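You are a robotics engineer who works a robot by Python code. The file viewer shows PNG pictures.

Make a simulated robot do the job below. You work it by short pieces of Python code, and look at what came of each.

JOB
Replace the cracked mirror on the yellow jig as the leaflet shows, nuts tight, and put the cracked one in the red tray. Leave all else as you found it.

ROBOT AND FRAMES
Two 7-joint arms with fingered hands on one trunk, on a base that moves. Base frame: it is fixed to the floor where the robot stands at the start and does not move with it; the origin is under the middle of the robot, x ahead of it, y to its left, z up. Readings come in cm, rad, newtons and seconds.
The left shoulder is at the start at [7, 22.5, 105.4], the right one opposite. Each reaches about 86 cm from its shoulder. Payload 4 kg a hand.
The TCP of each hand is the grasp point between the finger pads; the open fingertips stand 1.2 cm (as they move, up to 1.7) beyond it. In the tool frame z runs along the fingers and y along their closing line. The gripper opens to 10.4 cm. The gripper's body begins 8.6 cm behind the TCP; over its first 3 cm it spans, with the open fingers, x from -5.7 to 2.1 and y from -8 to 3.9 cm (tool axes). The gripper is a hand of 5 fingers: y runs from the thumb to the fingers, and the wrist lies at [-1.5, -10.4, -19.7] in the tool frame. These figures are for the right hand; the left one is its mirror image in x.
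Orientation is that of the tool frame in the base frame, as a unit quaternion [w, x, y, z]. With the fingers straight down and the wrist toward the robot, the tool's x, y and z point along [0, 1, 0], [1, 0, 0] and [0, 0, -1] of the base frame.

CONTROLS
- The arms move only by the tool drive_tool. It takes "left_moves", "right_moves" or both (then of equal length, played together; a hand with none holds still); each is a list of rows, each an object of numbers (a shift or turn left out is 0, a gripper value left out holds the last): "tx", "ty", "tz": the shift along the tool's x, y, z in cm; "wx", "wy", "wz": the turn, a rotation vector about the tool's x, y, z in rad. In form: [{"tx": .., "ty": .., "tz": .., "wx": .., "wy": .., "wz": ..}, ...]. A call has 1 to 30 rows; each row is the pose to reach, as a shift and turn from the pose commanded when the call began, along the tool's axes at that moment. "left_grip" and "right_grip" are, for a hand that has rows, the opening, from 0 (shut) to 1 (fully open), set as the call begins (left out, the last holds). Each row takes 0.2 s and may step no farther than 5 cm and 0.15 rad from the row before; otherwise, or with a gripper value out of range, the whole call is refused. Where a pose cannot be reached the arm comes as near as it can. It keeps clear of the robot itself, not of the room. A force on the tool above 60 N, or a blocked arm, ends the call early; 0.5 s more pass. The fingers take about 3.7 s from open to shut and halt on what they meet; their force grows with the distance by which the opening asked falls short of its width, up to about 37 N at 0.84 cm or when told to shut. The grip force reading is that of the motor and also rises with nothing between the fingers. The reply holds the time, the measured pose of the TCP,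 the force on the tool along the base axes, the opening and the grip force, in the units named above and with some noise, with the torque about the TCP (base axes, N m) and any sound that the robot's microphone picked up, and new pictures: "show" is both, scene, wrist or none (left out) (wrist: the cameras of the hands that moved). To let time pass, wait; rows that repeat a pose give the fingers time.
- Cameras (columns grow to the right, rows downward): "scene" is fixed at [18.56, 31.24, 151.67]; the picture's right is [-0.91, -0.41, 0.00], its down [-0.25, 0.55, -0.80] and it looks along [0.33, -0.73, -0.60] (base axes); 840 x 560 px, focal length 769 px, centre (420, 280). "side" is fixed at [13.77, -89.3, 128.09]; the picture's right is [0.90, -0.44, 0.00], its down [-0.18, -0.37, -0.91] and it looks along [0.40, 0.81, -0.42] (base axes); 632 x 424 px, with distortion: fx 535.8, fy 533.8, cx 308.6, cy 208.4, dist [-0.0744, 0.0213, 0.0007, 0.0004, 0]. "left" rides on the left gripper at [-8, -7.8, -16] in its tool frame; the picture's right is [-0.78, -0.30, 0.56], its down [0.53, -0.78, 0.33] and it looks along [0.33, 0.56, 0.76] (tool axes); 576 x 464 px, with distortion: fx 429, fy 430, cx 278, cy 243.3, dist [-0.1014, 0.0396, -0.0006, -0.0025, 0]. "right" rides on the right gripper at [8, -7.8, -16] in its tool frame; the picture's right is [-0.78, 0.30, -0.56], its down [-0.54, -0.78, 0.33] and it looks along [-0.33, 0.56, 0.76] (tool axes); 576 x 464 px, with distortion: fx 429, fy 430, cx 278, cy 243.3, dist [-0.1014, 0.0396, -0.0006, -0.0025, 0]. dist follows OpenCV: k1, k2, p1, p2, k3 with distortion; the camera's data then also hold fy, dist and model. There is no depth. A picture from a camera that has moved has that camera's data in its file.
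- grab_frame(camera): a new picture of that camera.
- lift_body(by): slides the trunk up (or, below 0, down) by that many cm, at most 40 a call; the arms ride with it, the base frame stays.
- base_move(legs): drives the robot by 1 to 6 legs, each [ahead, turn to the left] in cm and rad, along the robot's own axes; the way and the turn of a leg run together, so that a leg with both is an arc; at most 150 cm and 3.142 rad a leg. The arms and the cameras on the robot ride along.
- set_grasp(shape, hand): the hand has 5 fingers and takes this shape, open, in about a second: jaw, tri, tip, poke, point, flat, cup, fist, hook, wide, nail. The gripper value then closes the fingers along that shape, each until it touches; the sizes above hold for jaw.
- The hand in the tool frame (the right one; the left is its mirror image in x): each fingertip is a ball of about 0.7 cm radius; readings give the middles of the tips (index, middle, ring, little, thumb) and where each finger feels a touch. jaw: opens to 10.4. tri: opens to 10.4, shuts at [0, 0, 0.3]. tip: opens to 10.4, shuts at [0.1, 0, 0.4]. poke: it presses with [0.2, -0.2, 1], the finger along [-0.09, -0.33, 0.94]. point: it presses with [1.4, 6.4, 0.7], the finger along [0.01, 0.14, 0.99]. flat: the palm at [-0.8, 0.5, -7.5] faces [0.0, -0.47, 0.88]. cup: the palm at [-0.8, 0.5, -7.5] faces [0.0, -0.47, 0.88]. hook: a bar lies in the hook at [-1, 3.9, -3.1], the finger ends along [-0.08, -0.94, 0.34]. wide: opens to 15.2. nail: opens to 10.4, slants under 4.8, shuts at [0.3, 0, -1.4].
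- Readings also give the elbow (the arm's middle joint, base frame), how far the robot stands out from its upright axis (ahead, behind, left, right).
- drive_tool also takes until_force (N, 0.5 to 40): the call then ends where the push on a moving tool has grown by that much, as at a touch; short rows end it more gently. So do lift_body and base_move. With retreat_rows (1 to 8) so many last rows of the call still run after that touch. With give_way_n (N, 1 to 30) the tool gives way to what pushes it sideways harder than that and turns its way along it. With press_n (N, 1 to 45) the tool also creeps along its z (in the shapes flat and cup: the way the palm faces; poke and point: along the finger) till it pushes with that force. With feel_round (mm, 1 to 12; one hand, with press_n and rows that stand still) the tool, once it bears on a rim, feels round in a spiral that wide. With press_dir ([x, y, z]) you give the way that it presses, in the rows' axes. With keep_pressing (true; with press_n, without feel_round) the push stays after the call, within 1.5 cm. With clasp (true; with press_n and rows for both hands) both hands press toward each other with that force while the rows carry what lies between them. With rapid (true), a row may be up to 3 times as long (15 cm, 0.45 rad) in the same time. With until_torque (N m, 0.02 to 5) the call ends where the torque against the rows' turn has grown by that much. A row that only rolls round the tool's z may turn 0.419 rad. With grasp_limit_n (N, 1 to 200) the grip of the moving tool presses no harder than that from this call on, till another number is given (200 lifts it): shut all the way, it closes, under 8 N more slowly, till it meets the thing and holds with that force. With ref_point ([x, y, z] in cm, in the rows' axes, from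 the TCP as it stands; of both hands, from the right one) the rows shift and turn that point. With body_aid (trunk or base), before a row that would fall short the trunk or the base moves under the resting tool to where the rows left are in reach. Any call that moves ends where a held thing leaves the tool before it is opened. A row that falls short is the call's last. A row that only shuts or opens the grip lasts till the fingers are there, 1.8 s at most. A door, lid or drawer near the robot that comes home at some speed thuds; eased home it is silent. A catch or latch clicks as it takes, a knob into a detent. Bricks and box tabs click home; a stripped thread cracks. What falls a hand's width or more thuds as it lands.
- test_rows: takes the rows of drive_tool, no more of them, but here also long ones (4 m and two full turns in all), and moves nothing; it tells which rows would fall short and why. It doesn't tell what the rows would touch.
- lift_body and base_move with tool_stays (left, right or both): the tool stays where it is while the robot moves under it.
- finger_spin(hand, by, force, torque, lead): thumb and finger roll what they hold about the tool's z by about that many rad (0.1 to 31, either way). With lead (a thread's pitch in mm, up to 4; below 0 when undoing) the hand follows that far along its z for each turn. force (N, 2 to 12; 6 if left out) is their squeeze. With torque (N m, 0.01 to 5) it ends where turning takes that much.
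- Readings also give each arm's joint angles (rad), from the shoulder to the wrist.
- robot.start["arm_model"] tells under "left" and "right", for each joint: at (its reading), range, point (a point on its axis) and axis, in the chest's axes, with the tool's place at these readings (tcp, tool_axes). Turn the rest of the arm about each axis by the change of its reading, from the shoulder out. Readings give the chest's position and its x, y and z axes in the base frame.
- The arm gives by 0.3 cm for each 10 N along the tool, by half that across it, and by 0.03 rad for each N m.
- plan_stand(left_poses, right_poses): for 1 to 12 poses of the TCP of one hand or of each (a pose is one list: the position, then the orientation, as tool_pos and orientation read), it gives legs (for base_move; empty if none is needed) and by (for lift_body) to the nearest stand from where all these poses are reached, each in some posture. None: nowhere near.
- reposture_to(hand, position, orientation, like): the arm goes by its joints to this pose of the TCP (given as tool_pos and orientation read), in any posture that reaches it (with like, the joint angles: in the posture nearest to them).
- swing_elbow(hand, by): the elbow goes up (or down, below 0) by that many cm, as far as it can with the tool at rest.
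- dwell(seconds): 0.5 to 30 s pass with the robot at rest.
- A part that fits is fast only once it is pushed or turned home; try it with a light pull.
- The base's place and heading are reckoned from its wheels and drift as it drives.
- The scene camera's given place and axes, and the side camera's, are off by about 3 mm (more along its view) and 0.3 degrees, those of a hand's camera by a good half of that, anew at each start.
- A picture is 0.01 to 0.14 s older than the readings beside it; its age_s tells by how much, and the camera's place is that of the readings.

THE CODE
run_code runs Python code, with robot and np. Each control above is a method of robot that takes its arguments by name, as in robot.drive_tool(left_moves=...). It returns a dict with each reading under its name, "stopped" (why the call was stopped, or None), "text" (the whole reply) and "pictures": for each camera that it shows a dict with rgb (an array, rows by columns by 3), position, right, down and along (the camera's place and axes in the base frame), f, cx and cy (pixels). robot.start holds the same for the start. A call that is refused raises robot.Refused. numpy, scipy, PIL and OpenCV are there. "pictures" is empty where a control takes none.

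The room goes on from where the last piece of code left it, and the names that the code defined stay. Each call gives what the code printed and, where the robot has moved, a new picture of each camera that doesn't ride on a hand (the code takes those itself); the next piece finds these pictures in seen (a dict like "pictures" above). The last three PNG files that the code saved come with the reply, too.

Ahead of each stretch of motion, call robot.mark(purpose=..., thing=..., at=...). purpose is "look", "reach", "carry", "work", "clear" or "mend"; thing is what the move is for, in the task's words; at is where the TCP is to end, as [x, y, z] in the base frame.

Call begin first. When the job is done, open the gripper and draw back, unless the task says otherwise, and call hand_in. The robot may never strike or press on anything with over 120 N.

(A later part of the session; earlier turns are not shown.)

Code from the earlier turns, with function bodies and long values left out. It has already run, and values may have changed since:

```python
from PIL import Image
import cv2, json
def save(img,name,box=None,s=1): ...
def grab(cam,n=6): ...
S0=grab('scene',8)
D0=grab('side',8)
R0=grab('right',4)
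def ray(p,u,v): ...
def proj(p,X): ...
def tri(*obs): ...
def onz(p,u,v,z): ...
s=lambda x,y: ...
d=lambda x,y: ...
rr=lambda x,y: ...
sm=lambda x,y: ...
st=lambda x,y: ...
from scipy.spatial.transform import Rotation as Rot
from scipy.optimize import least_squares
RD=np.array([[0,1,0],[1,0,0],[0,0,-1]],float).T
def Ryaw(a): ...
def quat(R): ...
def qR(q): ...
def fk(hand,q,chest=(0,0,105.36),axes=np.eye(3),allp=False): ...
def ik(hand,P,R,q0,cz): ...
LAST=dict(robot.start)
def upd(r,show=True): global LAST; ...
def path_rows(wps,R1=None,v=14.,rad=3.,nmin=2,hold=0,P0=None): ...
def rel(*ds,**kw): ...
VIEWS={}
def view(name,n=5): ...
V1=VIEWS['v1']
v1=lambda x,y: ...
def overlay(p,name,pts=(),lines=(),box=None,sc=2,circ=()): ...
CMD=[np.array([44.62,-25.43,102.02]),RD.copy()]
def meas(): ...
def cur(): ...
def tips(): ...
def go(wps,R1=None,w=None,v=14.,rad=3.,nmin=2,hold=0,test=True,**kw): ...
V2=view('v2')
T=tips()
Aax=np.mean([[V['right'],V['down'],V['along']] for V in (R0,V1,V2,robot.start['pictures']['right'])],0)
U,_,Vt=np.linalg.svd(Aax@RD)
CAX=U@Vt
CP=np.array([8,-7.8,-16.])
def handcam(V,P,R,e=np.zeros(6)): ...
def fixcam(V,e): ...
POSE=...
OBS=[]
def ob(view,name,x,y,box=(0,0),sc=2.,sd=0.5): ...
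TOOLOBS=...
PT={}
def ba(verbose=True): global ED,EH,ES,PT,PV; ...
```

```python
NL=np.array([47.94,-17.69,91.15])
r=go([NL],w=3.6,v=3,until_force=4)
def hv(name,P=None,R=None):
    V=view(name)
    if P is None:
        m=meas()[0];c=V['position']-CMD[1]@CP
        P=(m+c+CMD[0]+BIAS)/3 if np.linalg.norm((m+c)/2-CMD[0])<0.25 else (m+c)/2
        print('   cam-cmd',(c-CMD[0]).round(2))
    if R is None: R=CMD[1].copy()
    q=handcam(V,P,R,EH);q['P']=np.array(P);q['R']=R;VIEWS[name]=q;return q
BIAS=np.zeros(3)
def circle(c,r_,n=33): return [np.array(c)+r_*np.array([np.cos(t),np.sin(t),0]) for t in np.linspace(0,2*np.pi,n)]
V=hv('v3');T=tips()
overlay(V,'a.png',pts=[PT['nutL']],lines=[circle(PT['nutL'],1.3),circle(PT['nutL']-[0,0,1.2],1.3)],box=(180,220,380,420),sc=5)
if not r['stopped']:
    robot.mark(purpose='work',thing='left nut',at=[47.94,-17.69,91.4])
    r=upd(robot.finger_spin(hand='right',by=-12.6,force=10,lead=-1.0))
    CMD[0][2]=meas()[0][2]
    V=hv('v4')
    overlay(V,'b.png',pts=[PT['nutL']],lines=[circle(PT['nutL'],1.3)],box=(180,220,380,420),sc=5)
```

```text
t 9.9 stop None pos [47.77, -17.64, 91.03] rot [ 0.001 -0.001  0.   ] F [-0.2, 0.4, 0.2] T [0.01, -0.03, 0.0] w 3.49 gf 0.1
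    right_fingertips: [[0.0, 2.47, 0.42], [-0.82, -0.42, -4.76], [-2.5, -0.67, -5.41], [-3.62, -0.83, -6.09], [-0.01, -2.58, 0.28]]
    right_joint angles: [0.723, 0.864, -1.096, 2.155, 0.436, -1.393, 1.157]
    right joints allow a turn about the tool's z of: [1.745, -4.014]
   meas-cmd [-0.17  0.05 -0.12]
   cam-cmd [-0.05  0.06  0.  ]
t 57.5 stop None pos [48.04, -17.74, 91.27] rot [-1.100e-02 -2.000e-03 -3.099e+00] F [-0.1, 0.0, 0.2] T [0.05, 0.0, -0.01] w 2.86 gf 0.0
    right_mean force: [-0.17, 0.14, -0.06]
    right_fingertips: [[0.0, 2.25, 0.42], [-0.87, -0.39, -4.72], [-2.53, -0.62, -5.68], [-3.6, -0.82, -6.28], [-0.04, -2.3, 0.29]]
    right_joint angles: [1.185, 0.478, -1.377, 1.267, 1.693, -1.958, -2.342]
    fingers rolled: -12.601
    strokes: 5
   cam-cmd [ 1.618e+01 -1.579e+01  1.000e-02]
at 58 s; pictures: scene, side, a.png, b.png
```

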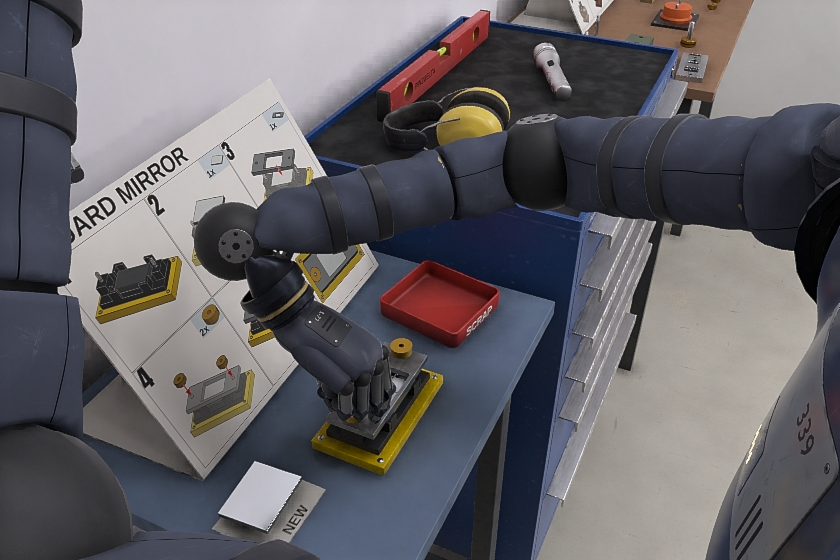

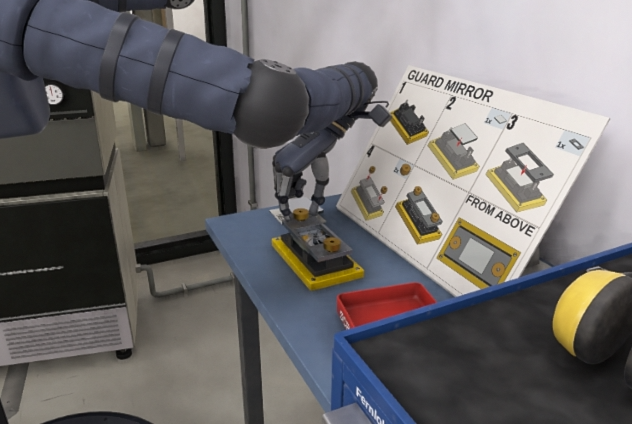

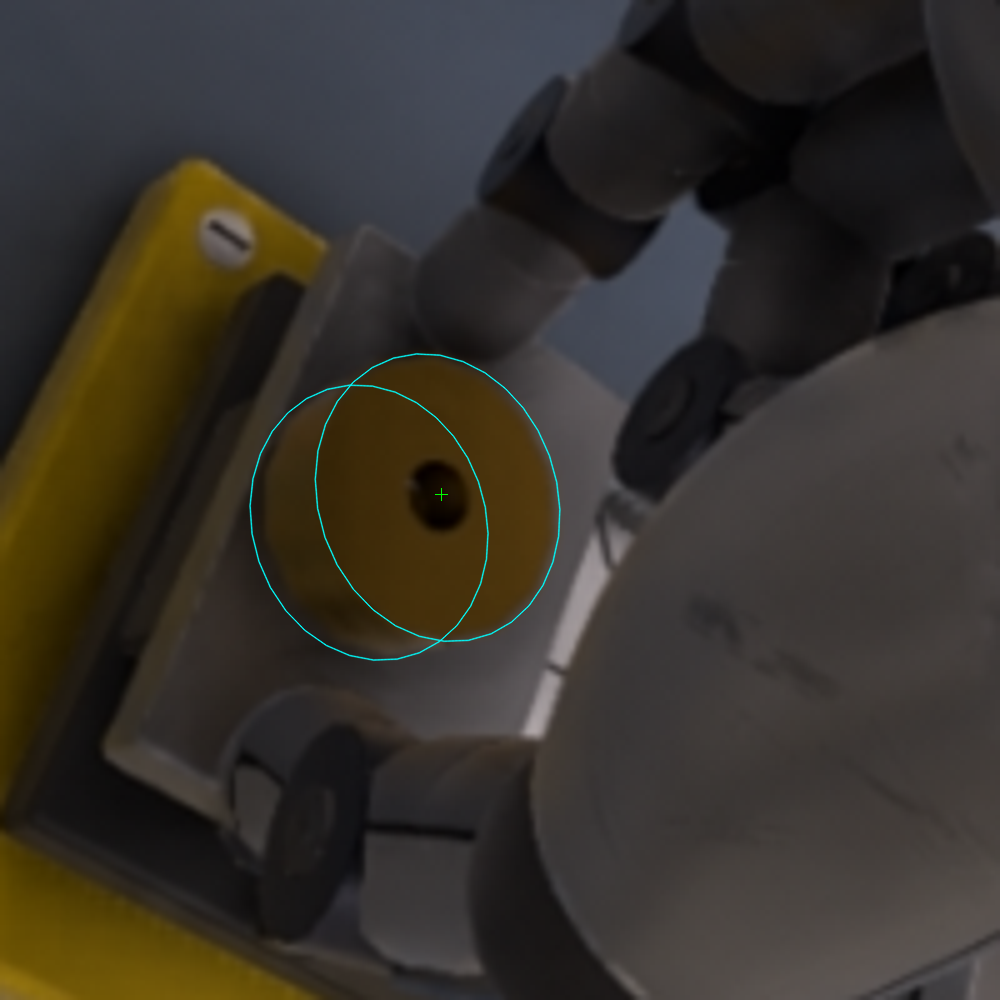

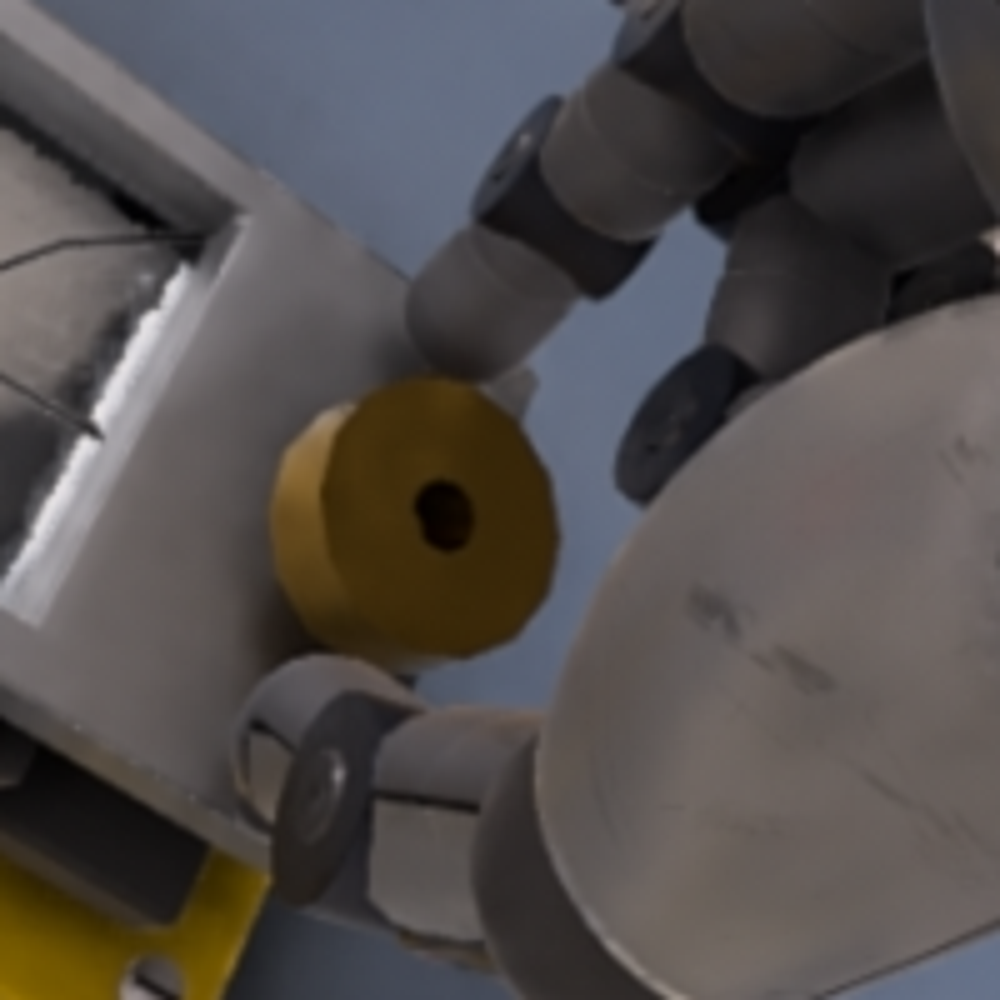

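```python
print(r['text'])
def camR(V):
    A=np.array([V['right'],V['down'],V['along']]);U,_,Vt=np.linalg.svd(A.T@CAX);return U@Vt
def hv(name,usecmd=True):
    V=view(name);m,Rm=meas();Rc=camR(V)
    R=Rot.from_matrix([Rm,Rc]).mean().as_matrix();c=V['position']-R@CP
    P=(m+c)/2
    if usecmd and np.linalg.norm(P-CMD[0])<0.25: P=(m+c+CMD[0])/3
    print('   view',name,'P',P.round(2),'meas',m,'cam',c.round(2))
    q=handcam(V,P,R,EH);q['P']=np.array(P);q['R']=R;VIEWS[name]=q;return q
V4=hv('v4',False)
D1=grab('side',6)
save(V4['rgb'],'a.png',None,2)
im=np.hstack([D0['rgb'][195:260,275:350],D1['rgb'][195:260,275:350]]);save(im,'b.png',None,10)
```

```text
t: 57.5
left_tool_pos: [61.01, 2.17, 128.7]
left_orientation: [0.0, 0.707, 0.708, 0.0]
left_force: [-0.5, -0.4, 0.1]
left_mean force: [0.15, -0.16, 0.12]
left_ft_torque: [0.01, 0.02, -0.02]
left_gripper_width: 10.4
left_grasp_force: 0.0
left_shape: jaw
left_fingertips: [[-0.57, 5.8, 0.29], [1.11, 5.9, 0.41], [2.74, 5.97, 0.02], [4.2, 5.74, -1.93], [0.01, -5.85, 0.16]]
left_joint angles: [1.531, 0.031, -0.688, 1.34, 0.593, -2.011, 0.74]
left_elbow: [40.08, 22.2, 125.77]
right_tool_pos: [48.04, -17.74, 91.27]
right_orientation: [0.003, 0.722, -0.692, -0.002]
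right_force: [-0.1, 0.0, 0.2]
right_mean force: [-0.17, 0.14, -0.06]
right_ft_torque: [0.05, 0.0, -0.01]
right_gripper_width: 2.86
right_grasp_force: 0.0
right_shape: tip
right_fingertips: [[0.0, 2.25, 0.42], [-0.87, -0.39, -4.72], [-2.53, -0.62, -5.68], [-3.6, -0.82, -6.28], [-0.04, -2.3, 0.29]]
right_joint angles: [1.185, 0.478, -1.377, 1.267, 1.693, -1.958, -2.342]
right_elbow: [34.99, -35.87, 114.59]
trunk travel left (down, up): [-75.0, 19.0]
robot x, y, heading: [0.15, -0.31, -0.002]
stands out: [68.7, 27.0, 30.8, 43.4]
chest position: [0.07, 0.13, 125.56]
chest axes: [[1.0, 0.0, -0.0002], [0.0, 1.0, 0.0001], [0.0002, -0.0001, 1.0]]
fingers rolled: -12.601
strokes: 5
   view v4 P [ 48.05 -17.78  91.3 ] meas [ 48.04 -17.74  91.27] cam [ 48.07 -17.83  91.34]
at 58 s; pictures: a.png, b.png
```

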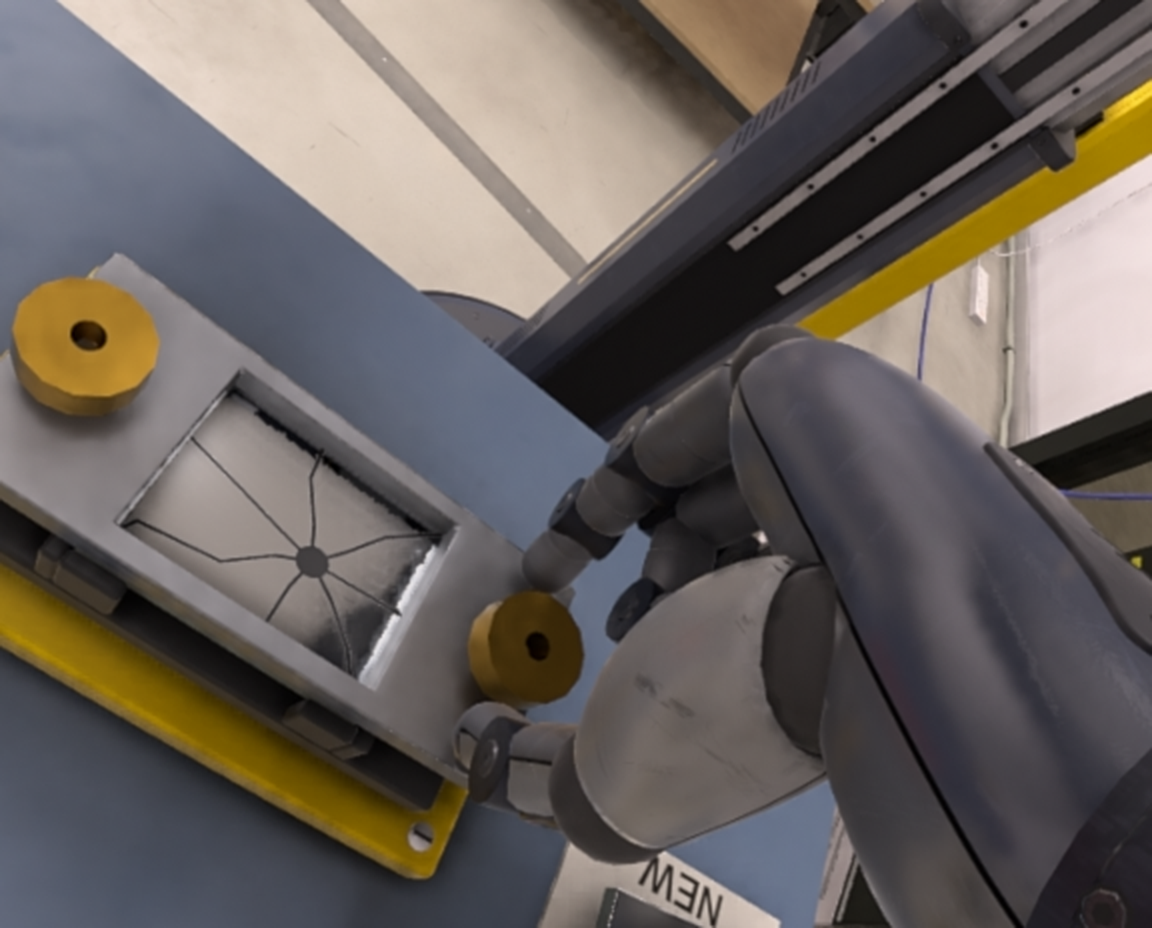

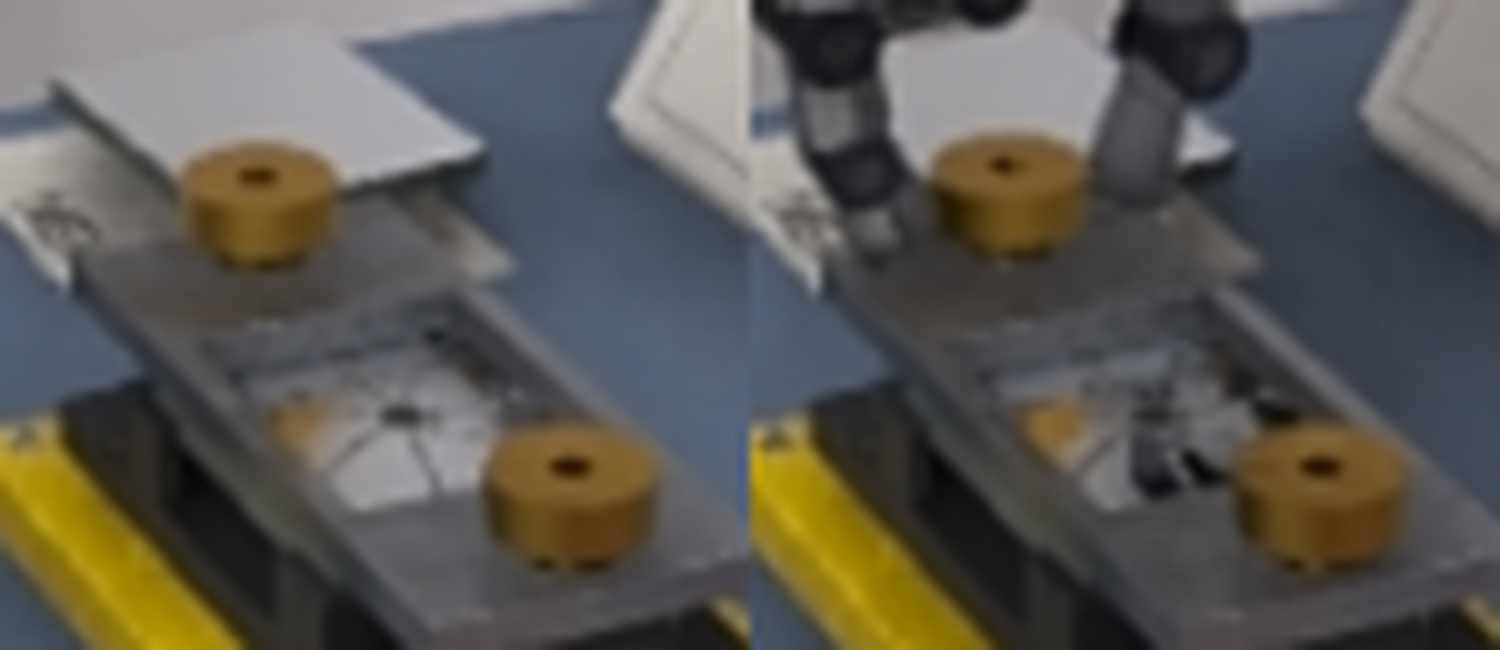

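```python
POSE['v4']=(V4['P'],V4['R'])
for n,q in dict(nutR=(88,335),fNR=(117,253),wNR=(241,367),wFR=(116,523),wFL=(375,691),crack=(312,561),sFL=(420,836)).items(): ob('v4',n,*q)
V3=VIEWS['v3'];POSE['v3']=(V3['P'],RD)
for n,q in dict(nutL=(438,495),sFL=(227,237),fFL=(366,226)).items(): ob('v3',n,*q,(180,220),5)
ba()
V4c=handcam(V4,*PV['v4'],EH)
for z in (91.3,91.4,91.5): print(onz(V4c,180+444/5,220+514/5,z))
robot.mark(purpose='work',thing='left nut',at=[47.94,-17.69,92])
r=upd(robot.finger_spin(hand='right',by=-31,force=8,lead=-1.0))
V5=hv('v5',False);save(V5['rgb'],'a.png',None,2)
D1=grab('side',6)
im=np.hstack([D0['rgb'][195:260,275:350],D1['rgb'][195:260,275:350]]);save(im,'b.png',None,10)
```

```text
rms 0.48 max 1.7 EH [-0.113  0.039 -0.028 -0.001 -0.     0.002] ES [ 0.01   0.175 -0.229  0.003  0.002 -0.003] ED [ 0.024 -0.235  0.146 -0.    -0.     0.001]
cFL [56.43 -2.48 85.05]
cFR [ 56.19 -11.46  85.04]
cNL [48.58 -2.27 85.01]
cNR [ 48.42 -11.28  85.01]
crack [ 48.15 -22.58  88.93]
fFL [ 50.85 -16.57  89.73]
fFR [ 50.53 -30.07  89.7 ]
fNL [ 45.24 -16.38  89.66]
fNR [ 44.85 -29.94  89.62]
mFL [55.98 -3.33 86.8 ]
mFR [ 56.17 -10.27  86.92]
mNL [50.36 -3.6  86.79]
mNR [ 50.68 -10.5   86.88]
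nutL [ 48.   -17.65  91.13]
nutR [ 47.73 -28.85  91.12]
sFL [ 51.76 -16.37  86.34]
sFR [ 51.35 -30.34  86.36]
sNL [ 44.35 -16.15  86.35]
sNR [ 43.98 -30.14  86.33]
tab [ 35.29 -51.99  84.61]
wFL [ 50.21 -20.14  89.68]
wFR [ 50.07 -26.41  89.72]
wNR [ 45.53 -26.34  89.78]
{'v0': array([ 34.56, -47.2 , 110.83]), 'v1': array([ 44.72, -25.42, 101.97]), 'v2': array([ 47.93, -17.66,  93.68]), 'v3': array([ 47.88, -17.66,  91.12]), 'v4': array([ 48.01, -17.78,  91.32])}
[ 48.   -17.66  91.3 ]
[ 48.05 -17.71  91.4 ]
[ 48.1  -17.76  91.5 ]
t 110.4 stop it has come off its thread and is still held pos [48.01, -17.78, 92.13] rot [-0.017  0.006 -2.563] F [0.0, -0.2, -0.2] T [-0.01, -0.04, 0.01] w 1.84 gf 7.7
    right_fingertips: [[-0.02, 1.64, 0.36], [-0.78, -0.15, -5.79], [-2.56, -0.37, -6.59], [-3.7, -0.52, -7.02], [-0.09, -1.83, 0.33]]
    right_touch: [[-0.01, 1.06, 0.37], -, -, -, [-0.04, -1.26, 0.27]]
    right_joint angles: [1.358, 0.424, -1.67, 1.351, 1.667, -1.957, -2.749]
    fingers rolled: -13.09
    strokes: 5
    stopped: it has come off its thread and is still held
   view v5 P [ 47.98 -17.71  92.12] meas [ 48.01 -17.78  92.13] cam [ 47.94 -17.65  92.11]
at 110 s; pictures: scene, side, a.png, b.png
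```

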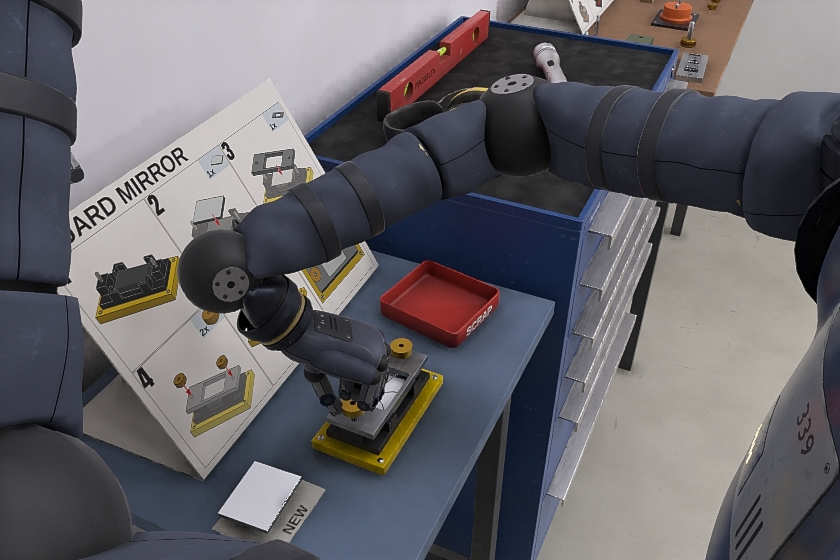

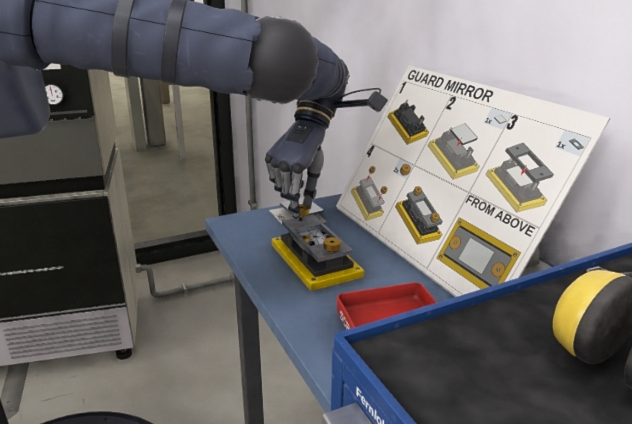

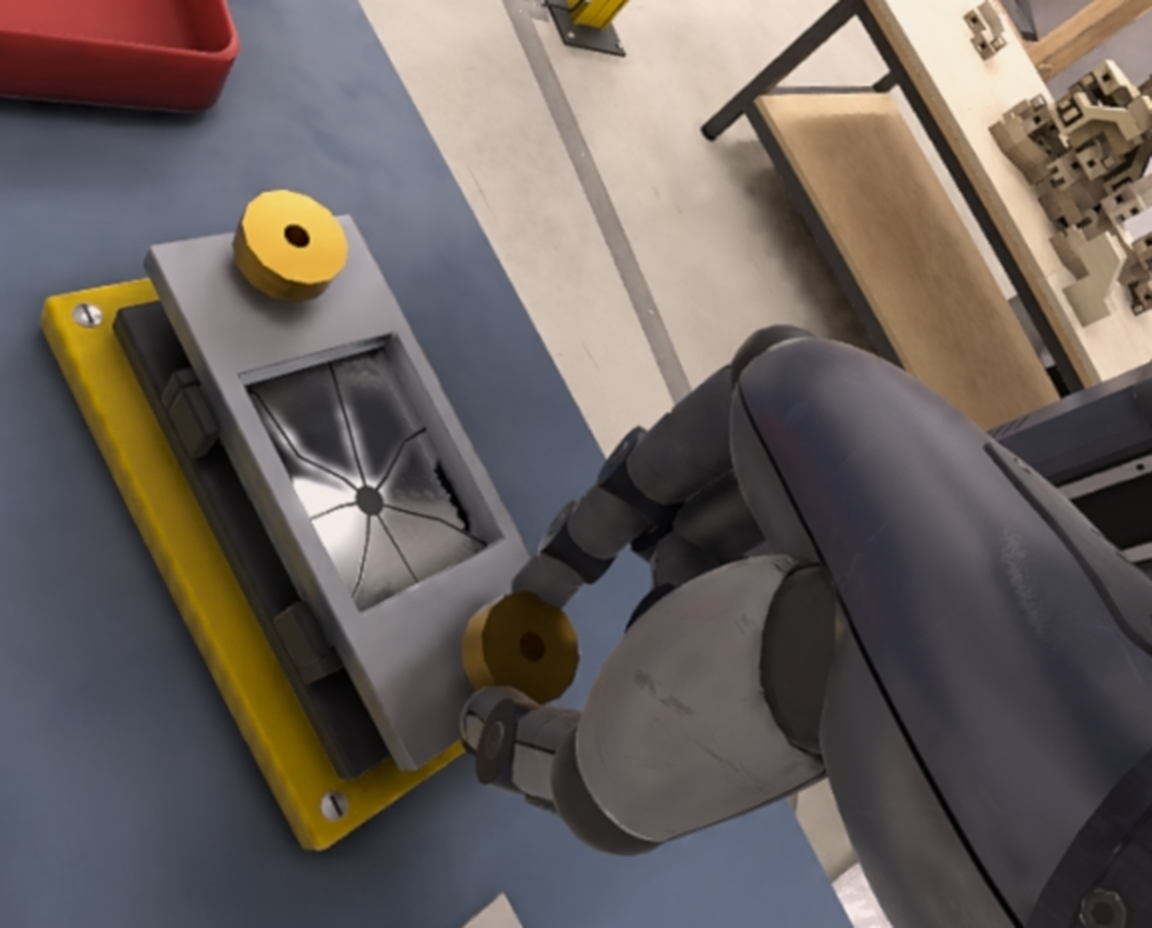

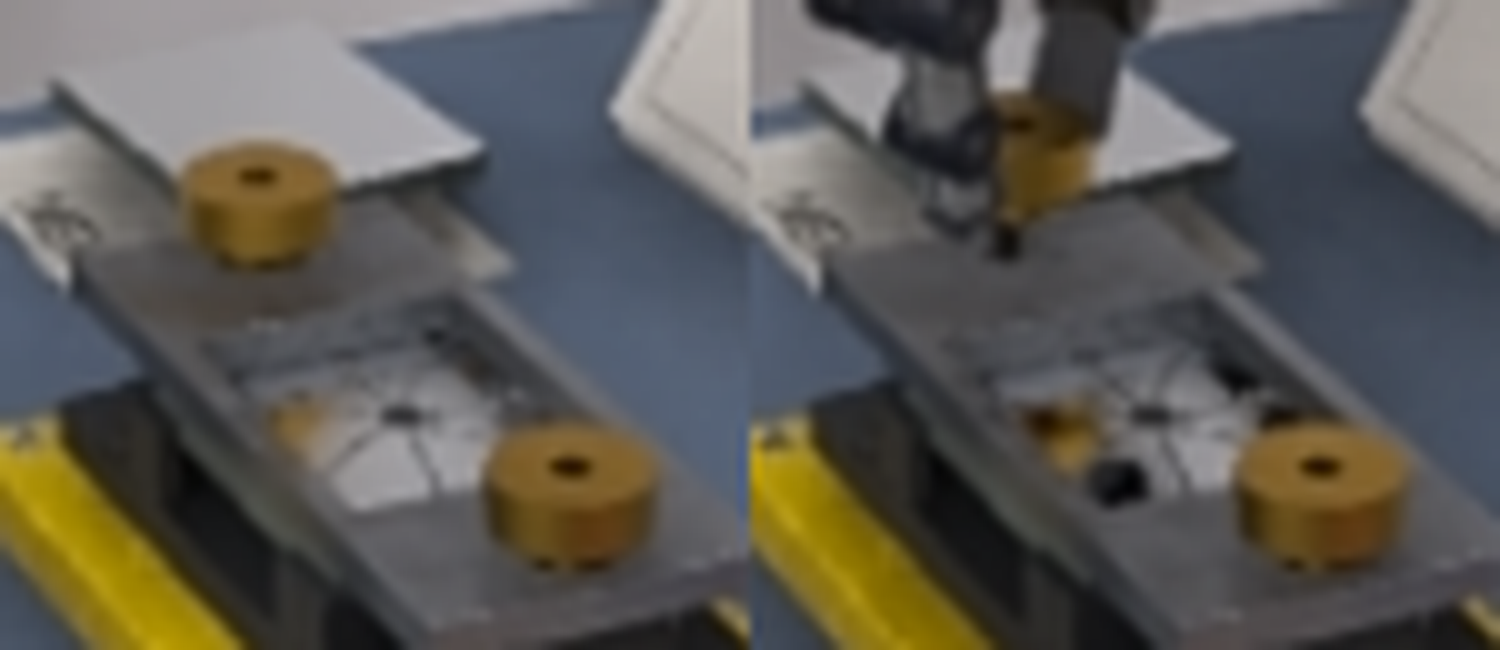

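```python
POSE['v5']=(V5['P'],V5['R'])
for n,q in dict(nutR=(296,236),fNR=(349,215),fFR=(150,246),wNR=(396,331),wFR=(239,374),wFL=(358,612),crack=(369,500),sFL=(334,805),sFR=(88,315),fFL=(416,765)).items(): ob('v5',n,*q)
ba(False);print(EH.round(3),PT['nutL'].round(2),PT['nutR'].round(2),PT['cNR'].round(2))
SC=fixcam(S0,ES);DC=fixcam(D0,ED)
print('table',onz(DC,206,219,85),onz(SC,360+973/5,240+313/5,85),'leaflet',onz(SC,195+55/7,445+250/7,85),onz(SC,360+93/5,240+125/5,85.2))
def yaw_of(R,near=0.):
    y=R[:,1];a=np.arctan2(y[1],y[0]);return a+2*np.pi*np.round((near-a)/(2*np.pi))
def go_yaw(wps,y0,y1,n=30,nrot=None,w=None,rad=3.,rstart=0,**kw):
    p0,R0_=cur();y0=yaw_of(R0_,y0);tilt=Rot.from_matrix(R0_@Ryaw(y0).T).as_rotvec()
    rows=path_rows(wps,None,1e3,rad,n);nrot=nrot or n-rstart
    vel=np.minimum(1,np.minimum(np.arange(1,nrot+1),np.arange(nrot,0,-1))/2.);cu=np.r_[np.zeros(rstart),np.cumsum(vel)/vel.sum(),np.ones(n)]
    for k,row in enumerate(rows):
        R=Rot.from_rotvec(tilt*(1-cu[k])).as_matrix()@Ryaw(y0+(y1-y0)*cu[k])
        rv=Rot.from_matrix(R0_.T@R).as_rotvec();want=-(y1-y0)*cu[k]
        if abs(want)>2 and rv[2]*want<0: rv=rv*(1-2*np.pi/np.linalg.norm(rv))
        row.update(wx=float(rv[0]),wy=float(rv[1]),wz=float(rv[2]))
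    t=robot.test_rows(right_moves=rows)['text']
    if not t.startswith('every row'): print(t); raise RuntimeError('reach')
    if w is not None: kw['right_grip']=float(w/10.4)
    r=upd(robot.drive_tool(right_moves=rows,**kw))
    CMD[0]=np.array(wps[-1],float);CMD[1]=Ryaw(y1)
    if r['stopped']: CMD[0],CMD[1]=meas()
    print('   meas-cmd',(meas()[0]-CMD[0]).round(2))
    return r
CMD[0]=V5['P'].copy();CMD[1]=V5['R'].copy()
robot.mark(purpose='carry',thing='left nut',at=[56.4,-18.5,86.4])
r=go_yaw([(47.98,-17.71,95.5),(56.4,-18.5,95.5),(56.4,-18.5,91.5)],3.72,0.,n=30,nrot=28,rstart=1)
V=hv('v6');save(V['rgb'],'a.png',None,2)
```

```text
[-0.125  0.012 -0.032 -0.001  0.     0.001] [ 47.98 -17.65  91.15] [ 47.7  -28.84  91.15] [ 48.4  -11.28  85.04]
table [36.53 -0.53 85.  ] [ 35.13 -51.51  85.  ] leaflet [60.9  -7.02 85.  ] [ 61.05 -49.31  85.2 ]
t 116.8 stop None pos [56.49, -18.48, 91.44] rot [ 0.001 -0.004  0.006] F [-0.2, -0.3, -0.7] T [0.01, -0.03, -0.05] w 1.9 gf 37.3
    right_fingertips: [[-0.08, 1.89, 0.42], [-0.79, -0.31, -5.81], [-2.56, -0.37, -6.59], [-3.7, -0.52, -7.02], [0.04, -1.25, 0.1]]
    right_touch: [[-0.03, 1.61, 0.42], -, -, -, [-0.01, -0.78, 0.24]]
    right_joint angles: [1.227, 0.831, -1.581, 1.859, 0.642, -1.112, 1.257]
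    right joints allow a turn about the tool's z of: [2.269, -3.491]
   meas-cmd [ 0.09  0.02 -0.06]
   view v6 P [ 56.48 -18.48  91.49] meas [ 56.49 -18.48  91.44] cam [ 56.56 -18.47  91.53]
at 117 s; pictures: scene, side, a.png
```

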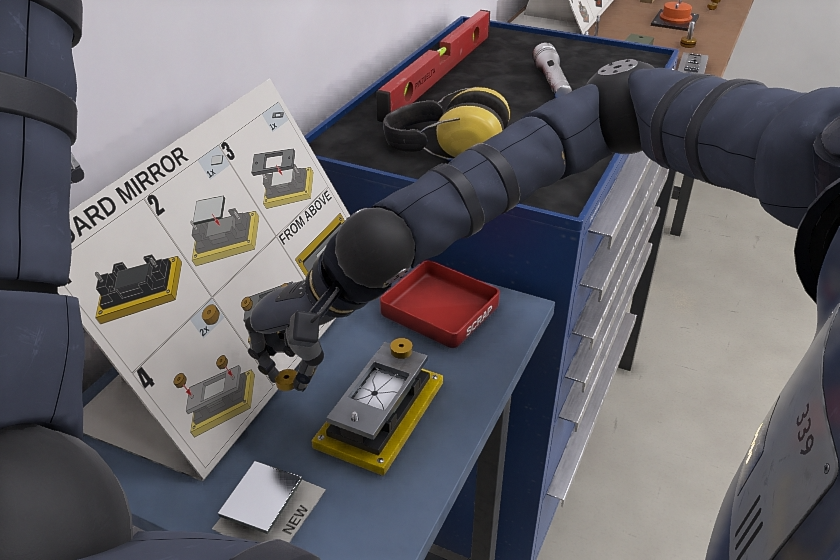

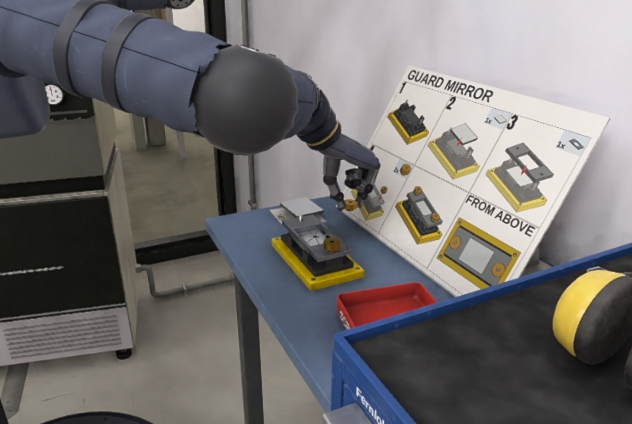

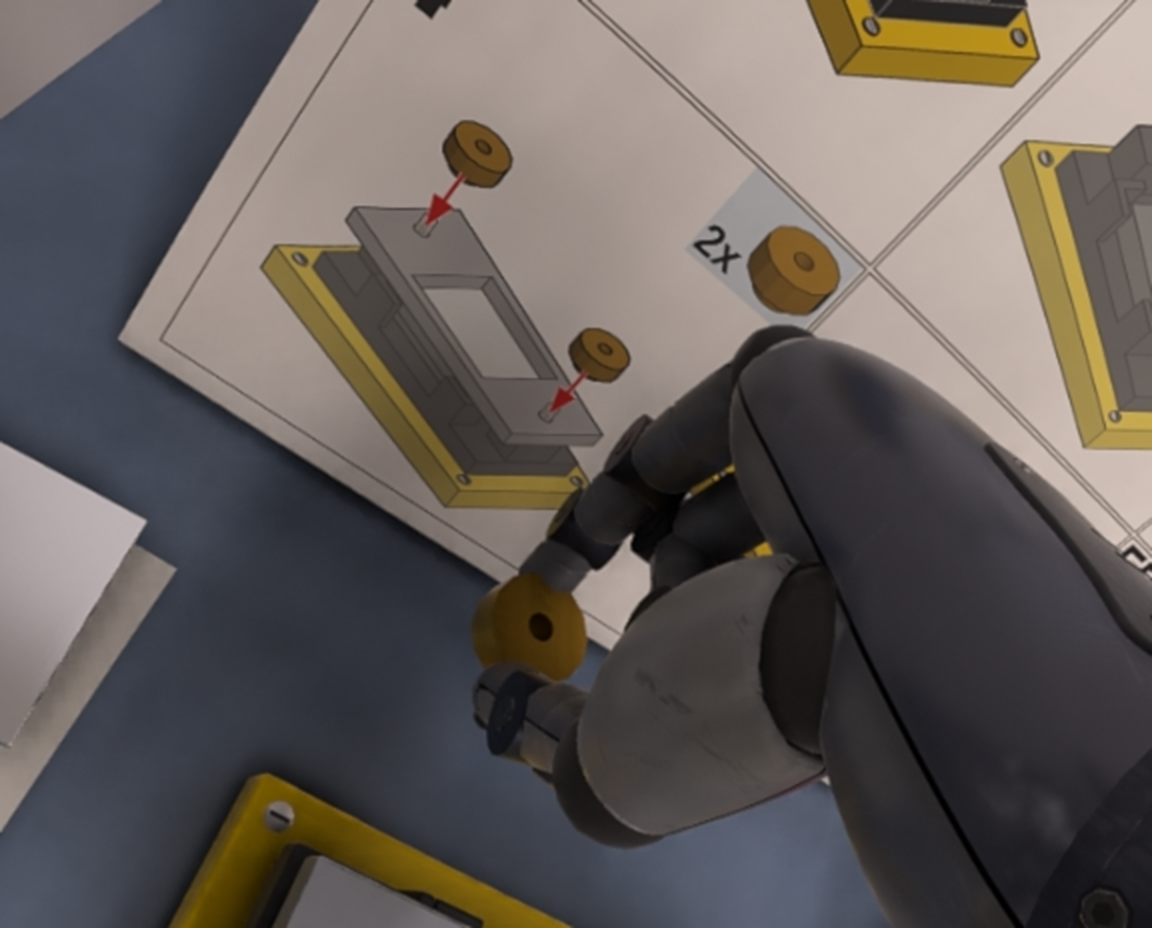

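```python
r=go([(56.3,-18.5,87.0)],v=6,grasp_limit_n=8)
r=go([(56.3,-18.5,86.1)],v=0.6,until_force=2.0)
V=hv('v7');save(V['rgb'],'a.png',(130,200,400,440),4)
D1=grab('side',6);save(D1['rgb'],'b.png',(300,180,400,260),10)
```

```text
t 118.0 stop None pos [56.41, -18.49, 86.93] rot [-0.003 -0.006  0.006] F [0.2, 0.1, -0.3] T [-0.02, -0.06, 0.0] w 1.66 gf 8.3
    right_fingertips: [[0.14, 1.32, 0.39], [-0.8, -0.18, -5.91], [-2.56, -0.37, -6.59], [-3.69, -0.49, -7.13], [-0.02, -1.95, 0.25]]
    right_touch: [[0.01, 0.88, 0.47], -, -, -, [0.02, -1.6, 0.34]]
    right_joint angles: [1.155, 0.801, -1.621, 1.787, 0.552, -1.038, 1.302]
    right joints allow a turn about the tool's z of: [2.269, -0.698]
   meas-cmd [ 0.11  0.01 -0.07]
t 120.0 stop stopped in row 8 (right hand): the force on the tool changed by as much as was asked; the commanded pose now lies on the row's line, as far along as the tool got pos [56.48, -18.55, 86.24] rot [-0.001 -0.004  0.003] F [0.0, -0.2, 0.2] T [0.02, 0.0, -0.03] w 1.93 gf 8.0
    right_fingertips: [[0.12, 1.34, 0.43], [-0.8, -0.18, -5.91], [-2.56, -0.37, -6.59], [-3.69, -0.49, -7.13], [0.09, -2.03, 0.32]]
    right_touch: [[0.04, 0.97, 0.36], -, -, -, [0.1, -1.38, 0.3]]
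    right_joint angles: [1.143, 0.794, -1.621, 1.773, 0.539, -1.028, 1.306]
    right joints allow a turn about the tool's z of: [2.269, -0.698]
    stopped in row 8 (right hand): the force on the tool changed by as much as was asked; the commanded pose now lies on the row's line, as far along as the tool got
   meas-cmd [ 0.18 -0.05  0.  ]
   view v7 P [ 56.41 -18.52  86.24] meas [ 56.48 -18.55  86.24] cam [ 56.44 -18.51  86.23]
at 120 s; pictures: scene, side, a.png, b.png
```

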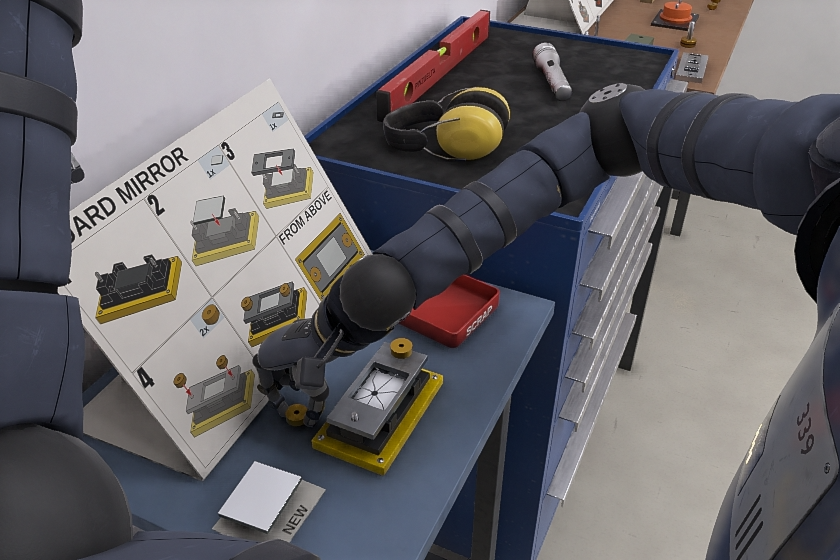

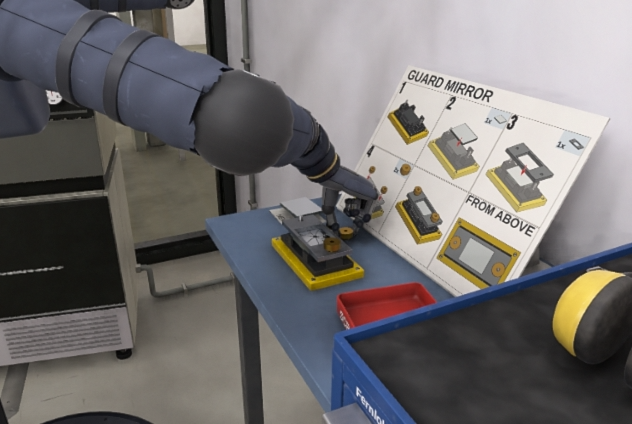

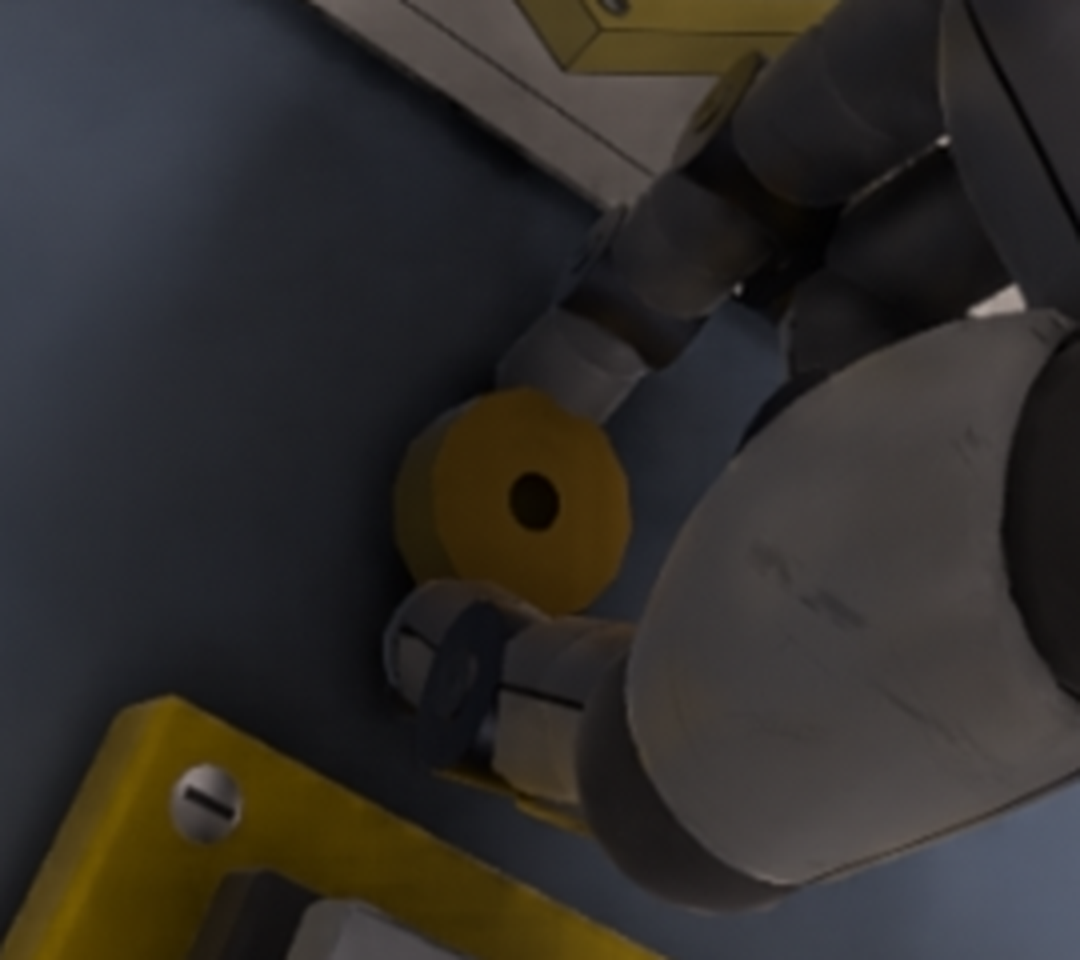

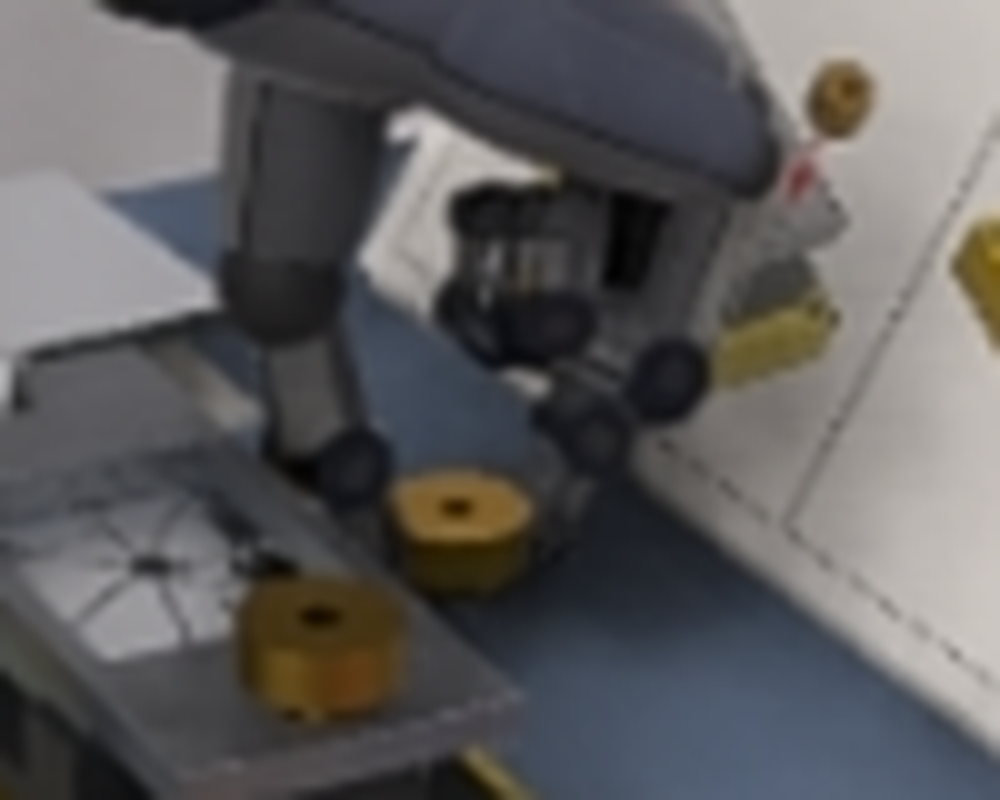

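```python
CMD[0]=np.array([56.42,-18.5,86.24]);CMD[1]=Rot.from_rotvec([-0.001,-0.004,0.005]).as_matrix()@RD
def grip(w,**kw): return upd(robot.drive_tool(right_moves=[{}] if False else [dict(tx=0.)],right_grip=float(w/10.4),**kw))
robot.mark(purpose='clear',thing='left nut',at=[56.4,-18.5,93])
r=grip(3.6)
robot.mark(purpose='reach',thing='right nut',at=[47.72,-28.85,91.1])
r=go([(56.42,-18.5,95.5),(47.72,-28.85,95.5),(47.72,-28.85,93.2)],RD,v=12)
V=hv('v8');T=tips()
overlay(V,'a.png',pts=[PT['nutR']],lines=[circle(PT['nutR'],1.25)],sc=2)
overlay(V,'b.png',pts=[PT['nutR']],lines=[circle(PT['nutR'],1.25)],box=(160,230,360,430),sc=5)
```

```text
t 121.5 stop None pos [56.49, -18.53, 86.25] rot [-0.003 -0.006  0.006] F [0.1, -0.7, 0.0] T [0.01, -0.02, 0.02] w 3.68 gf 0.1
    right_mean force: [-0.03, 0.13, 0.0]
    right_fingertips: [[-0.01, 2.47, 0.39], [-0.98, -0.29, -4.8], [-2.46, -0.63, -5.73], [-3.6, -0.71, -6.33], [0.01, -2.7, 0.3]]
    right_joint angles: [1.143, 0.794, -1.621, 1.773, 0.538, -1.028, 1.306]
    right joints allow a turn about the tool's z of: [2.269, -0.698]
t 124.0 stop None pos [47.61, -28.9, 93.21] rot [-0.003  0.    -0.003] F [0.2, -0.4, 0.5] T [-0.01, -0.01, 0.02] w 3.69 gf 0.1
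    right_fingertips: [[-0.01, 2.47, 0.39], [-0.94, -0.25, -4.69], [-2.49, -0.72, -5.51], [-3.62, -0.78, -6.23], [0.09, -2.76, 0.35]]
    right_joint angles: [1.19, 1.264, -1.588, 2.166, 0.639, -1.009, 1.197]
    right joints allow a turn about the tool's z of: [1.92, -3.84]
   meas-cmd [-0.11 -0.05  0.01]
   view v8 P [ 47.65 -28.88  93.22] meas [ 47.61 -28.9   93.21] cam [ 47.62 -28.9   93.26]
at 124 s; pictures: scene, side, a.png, b.png
```

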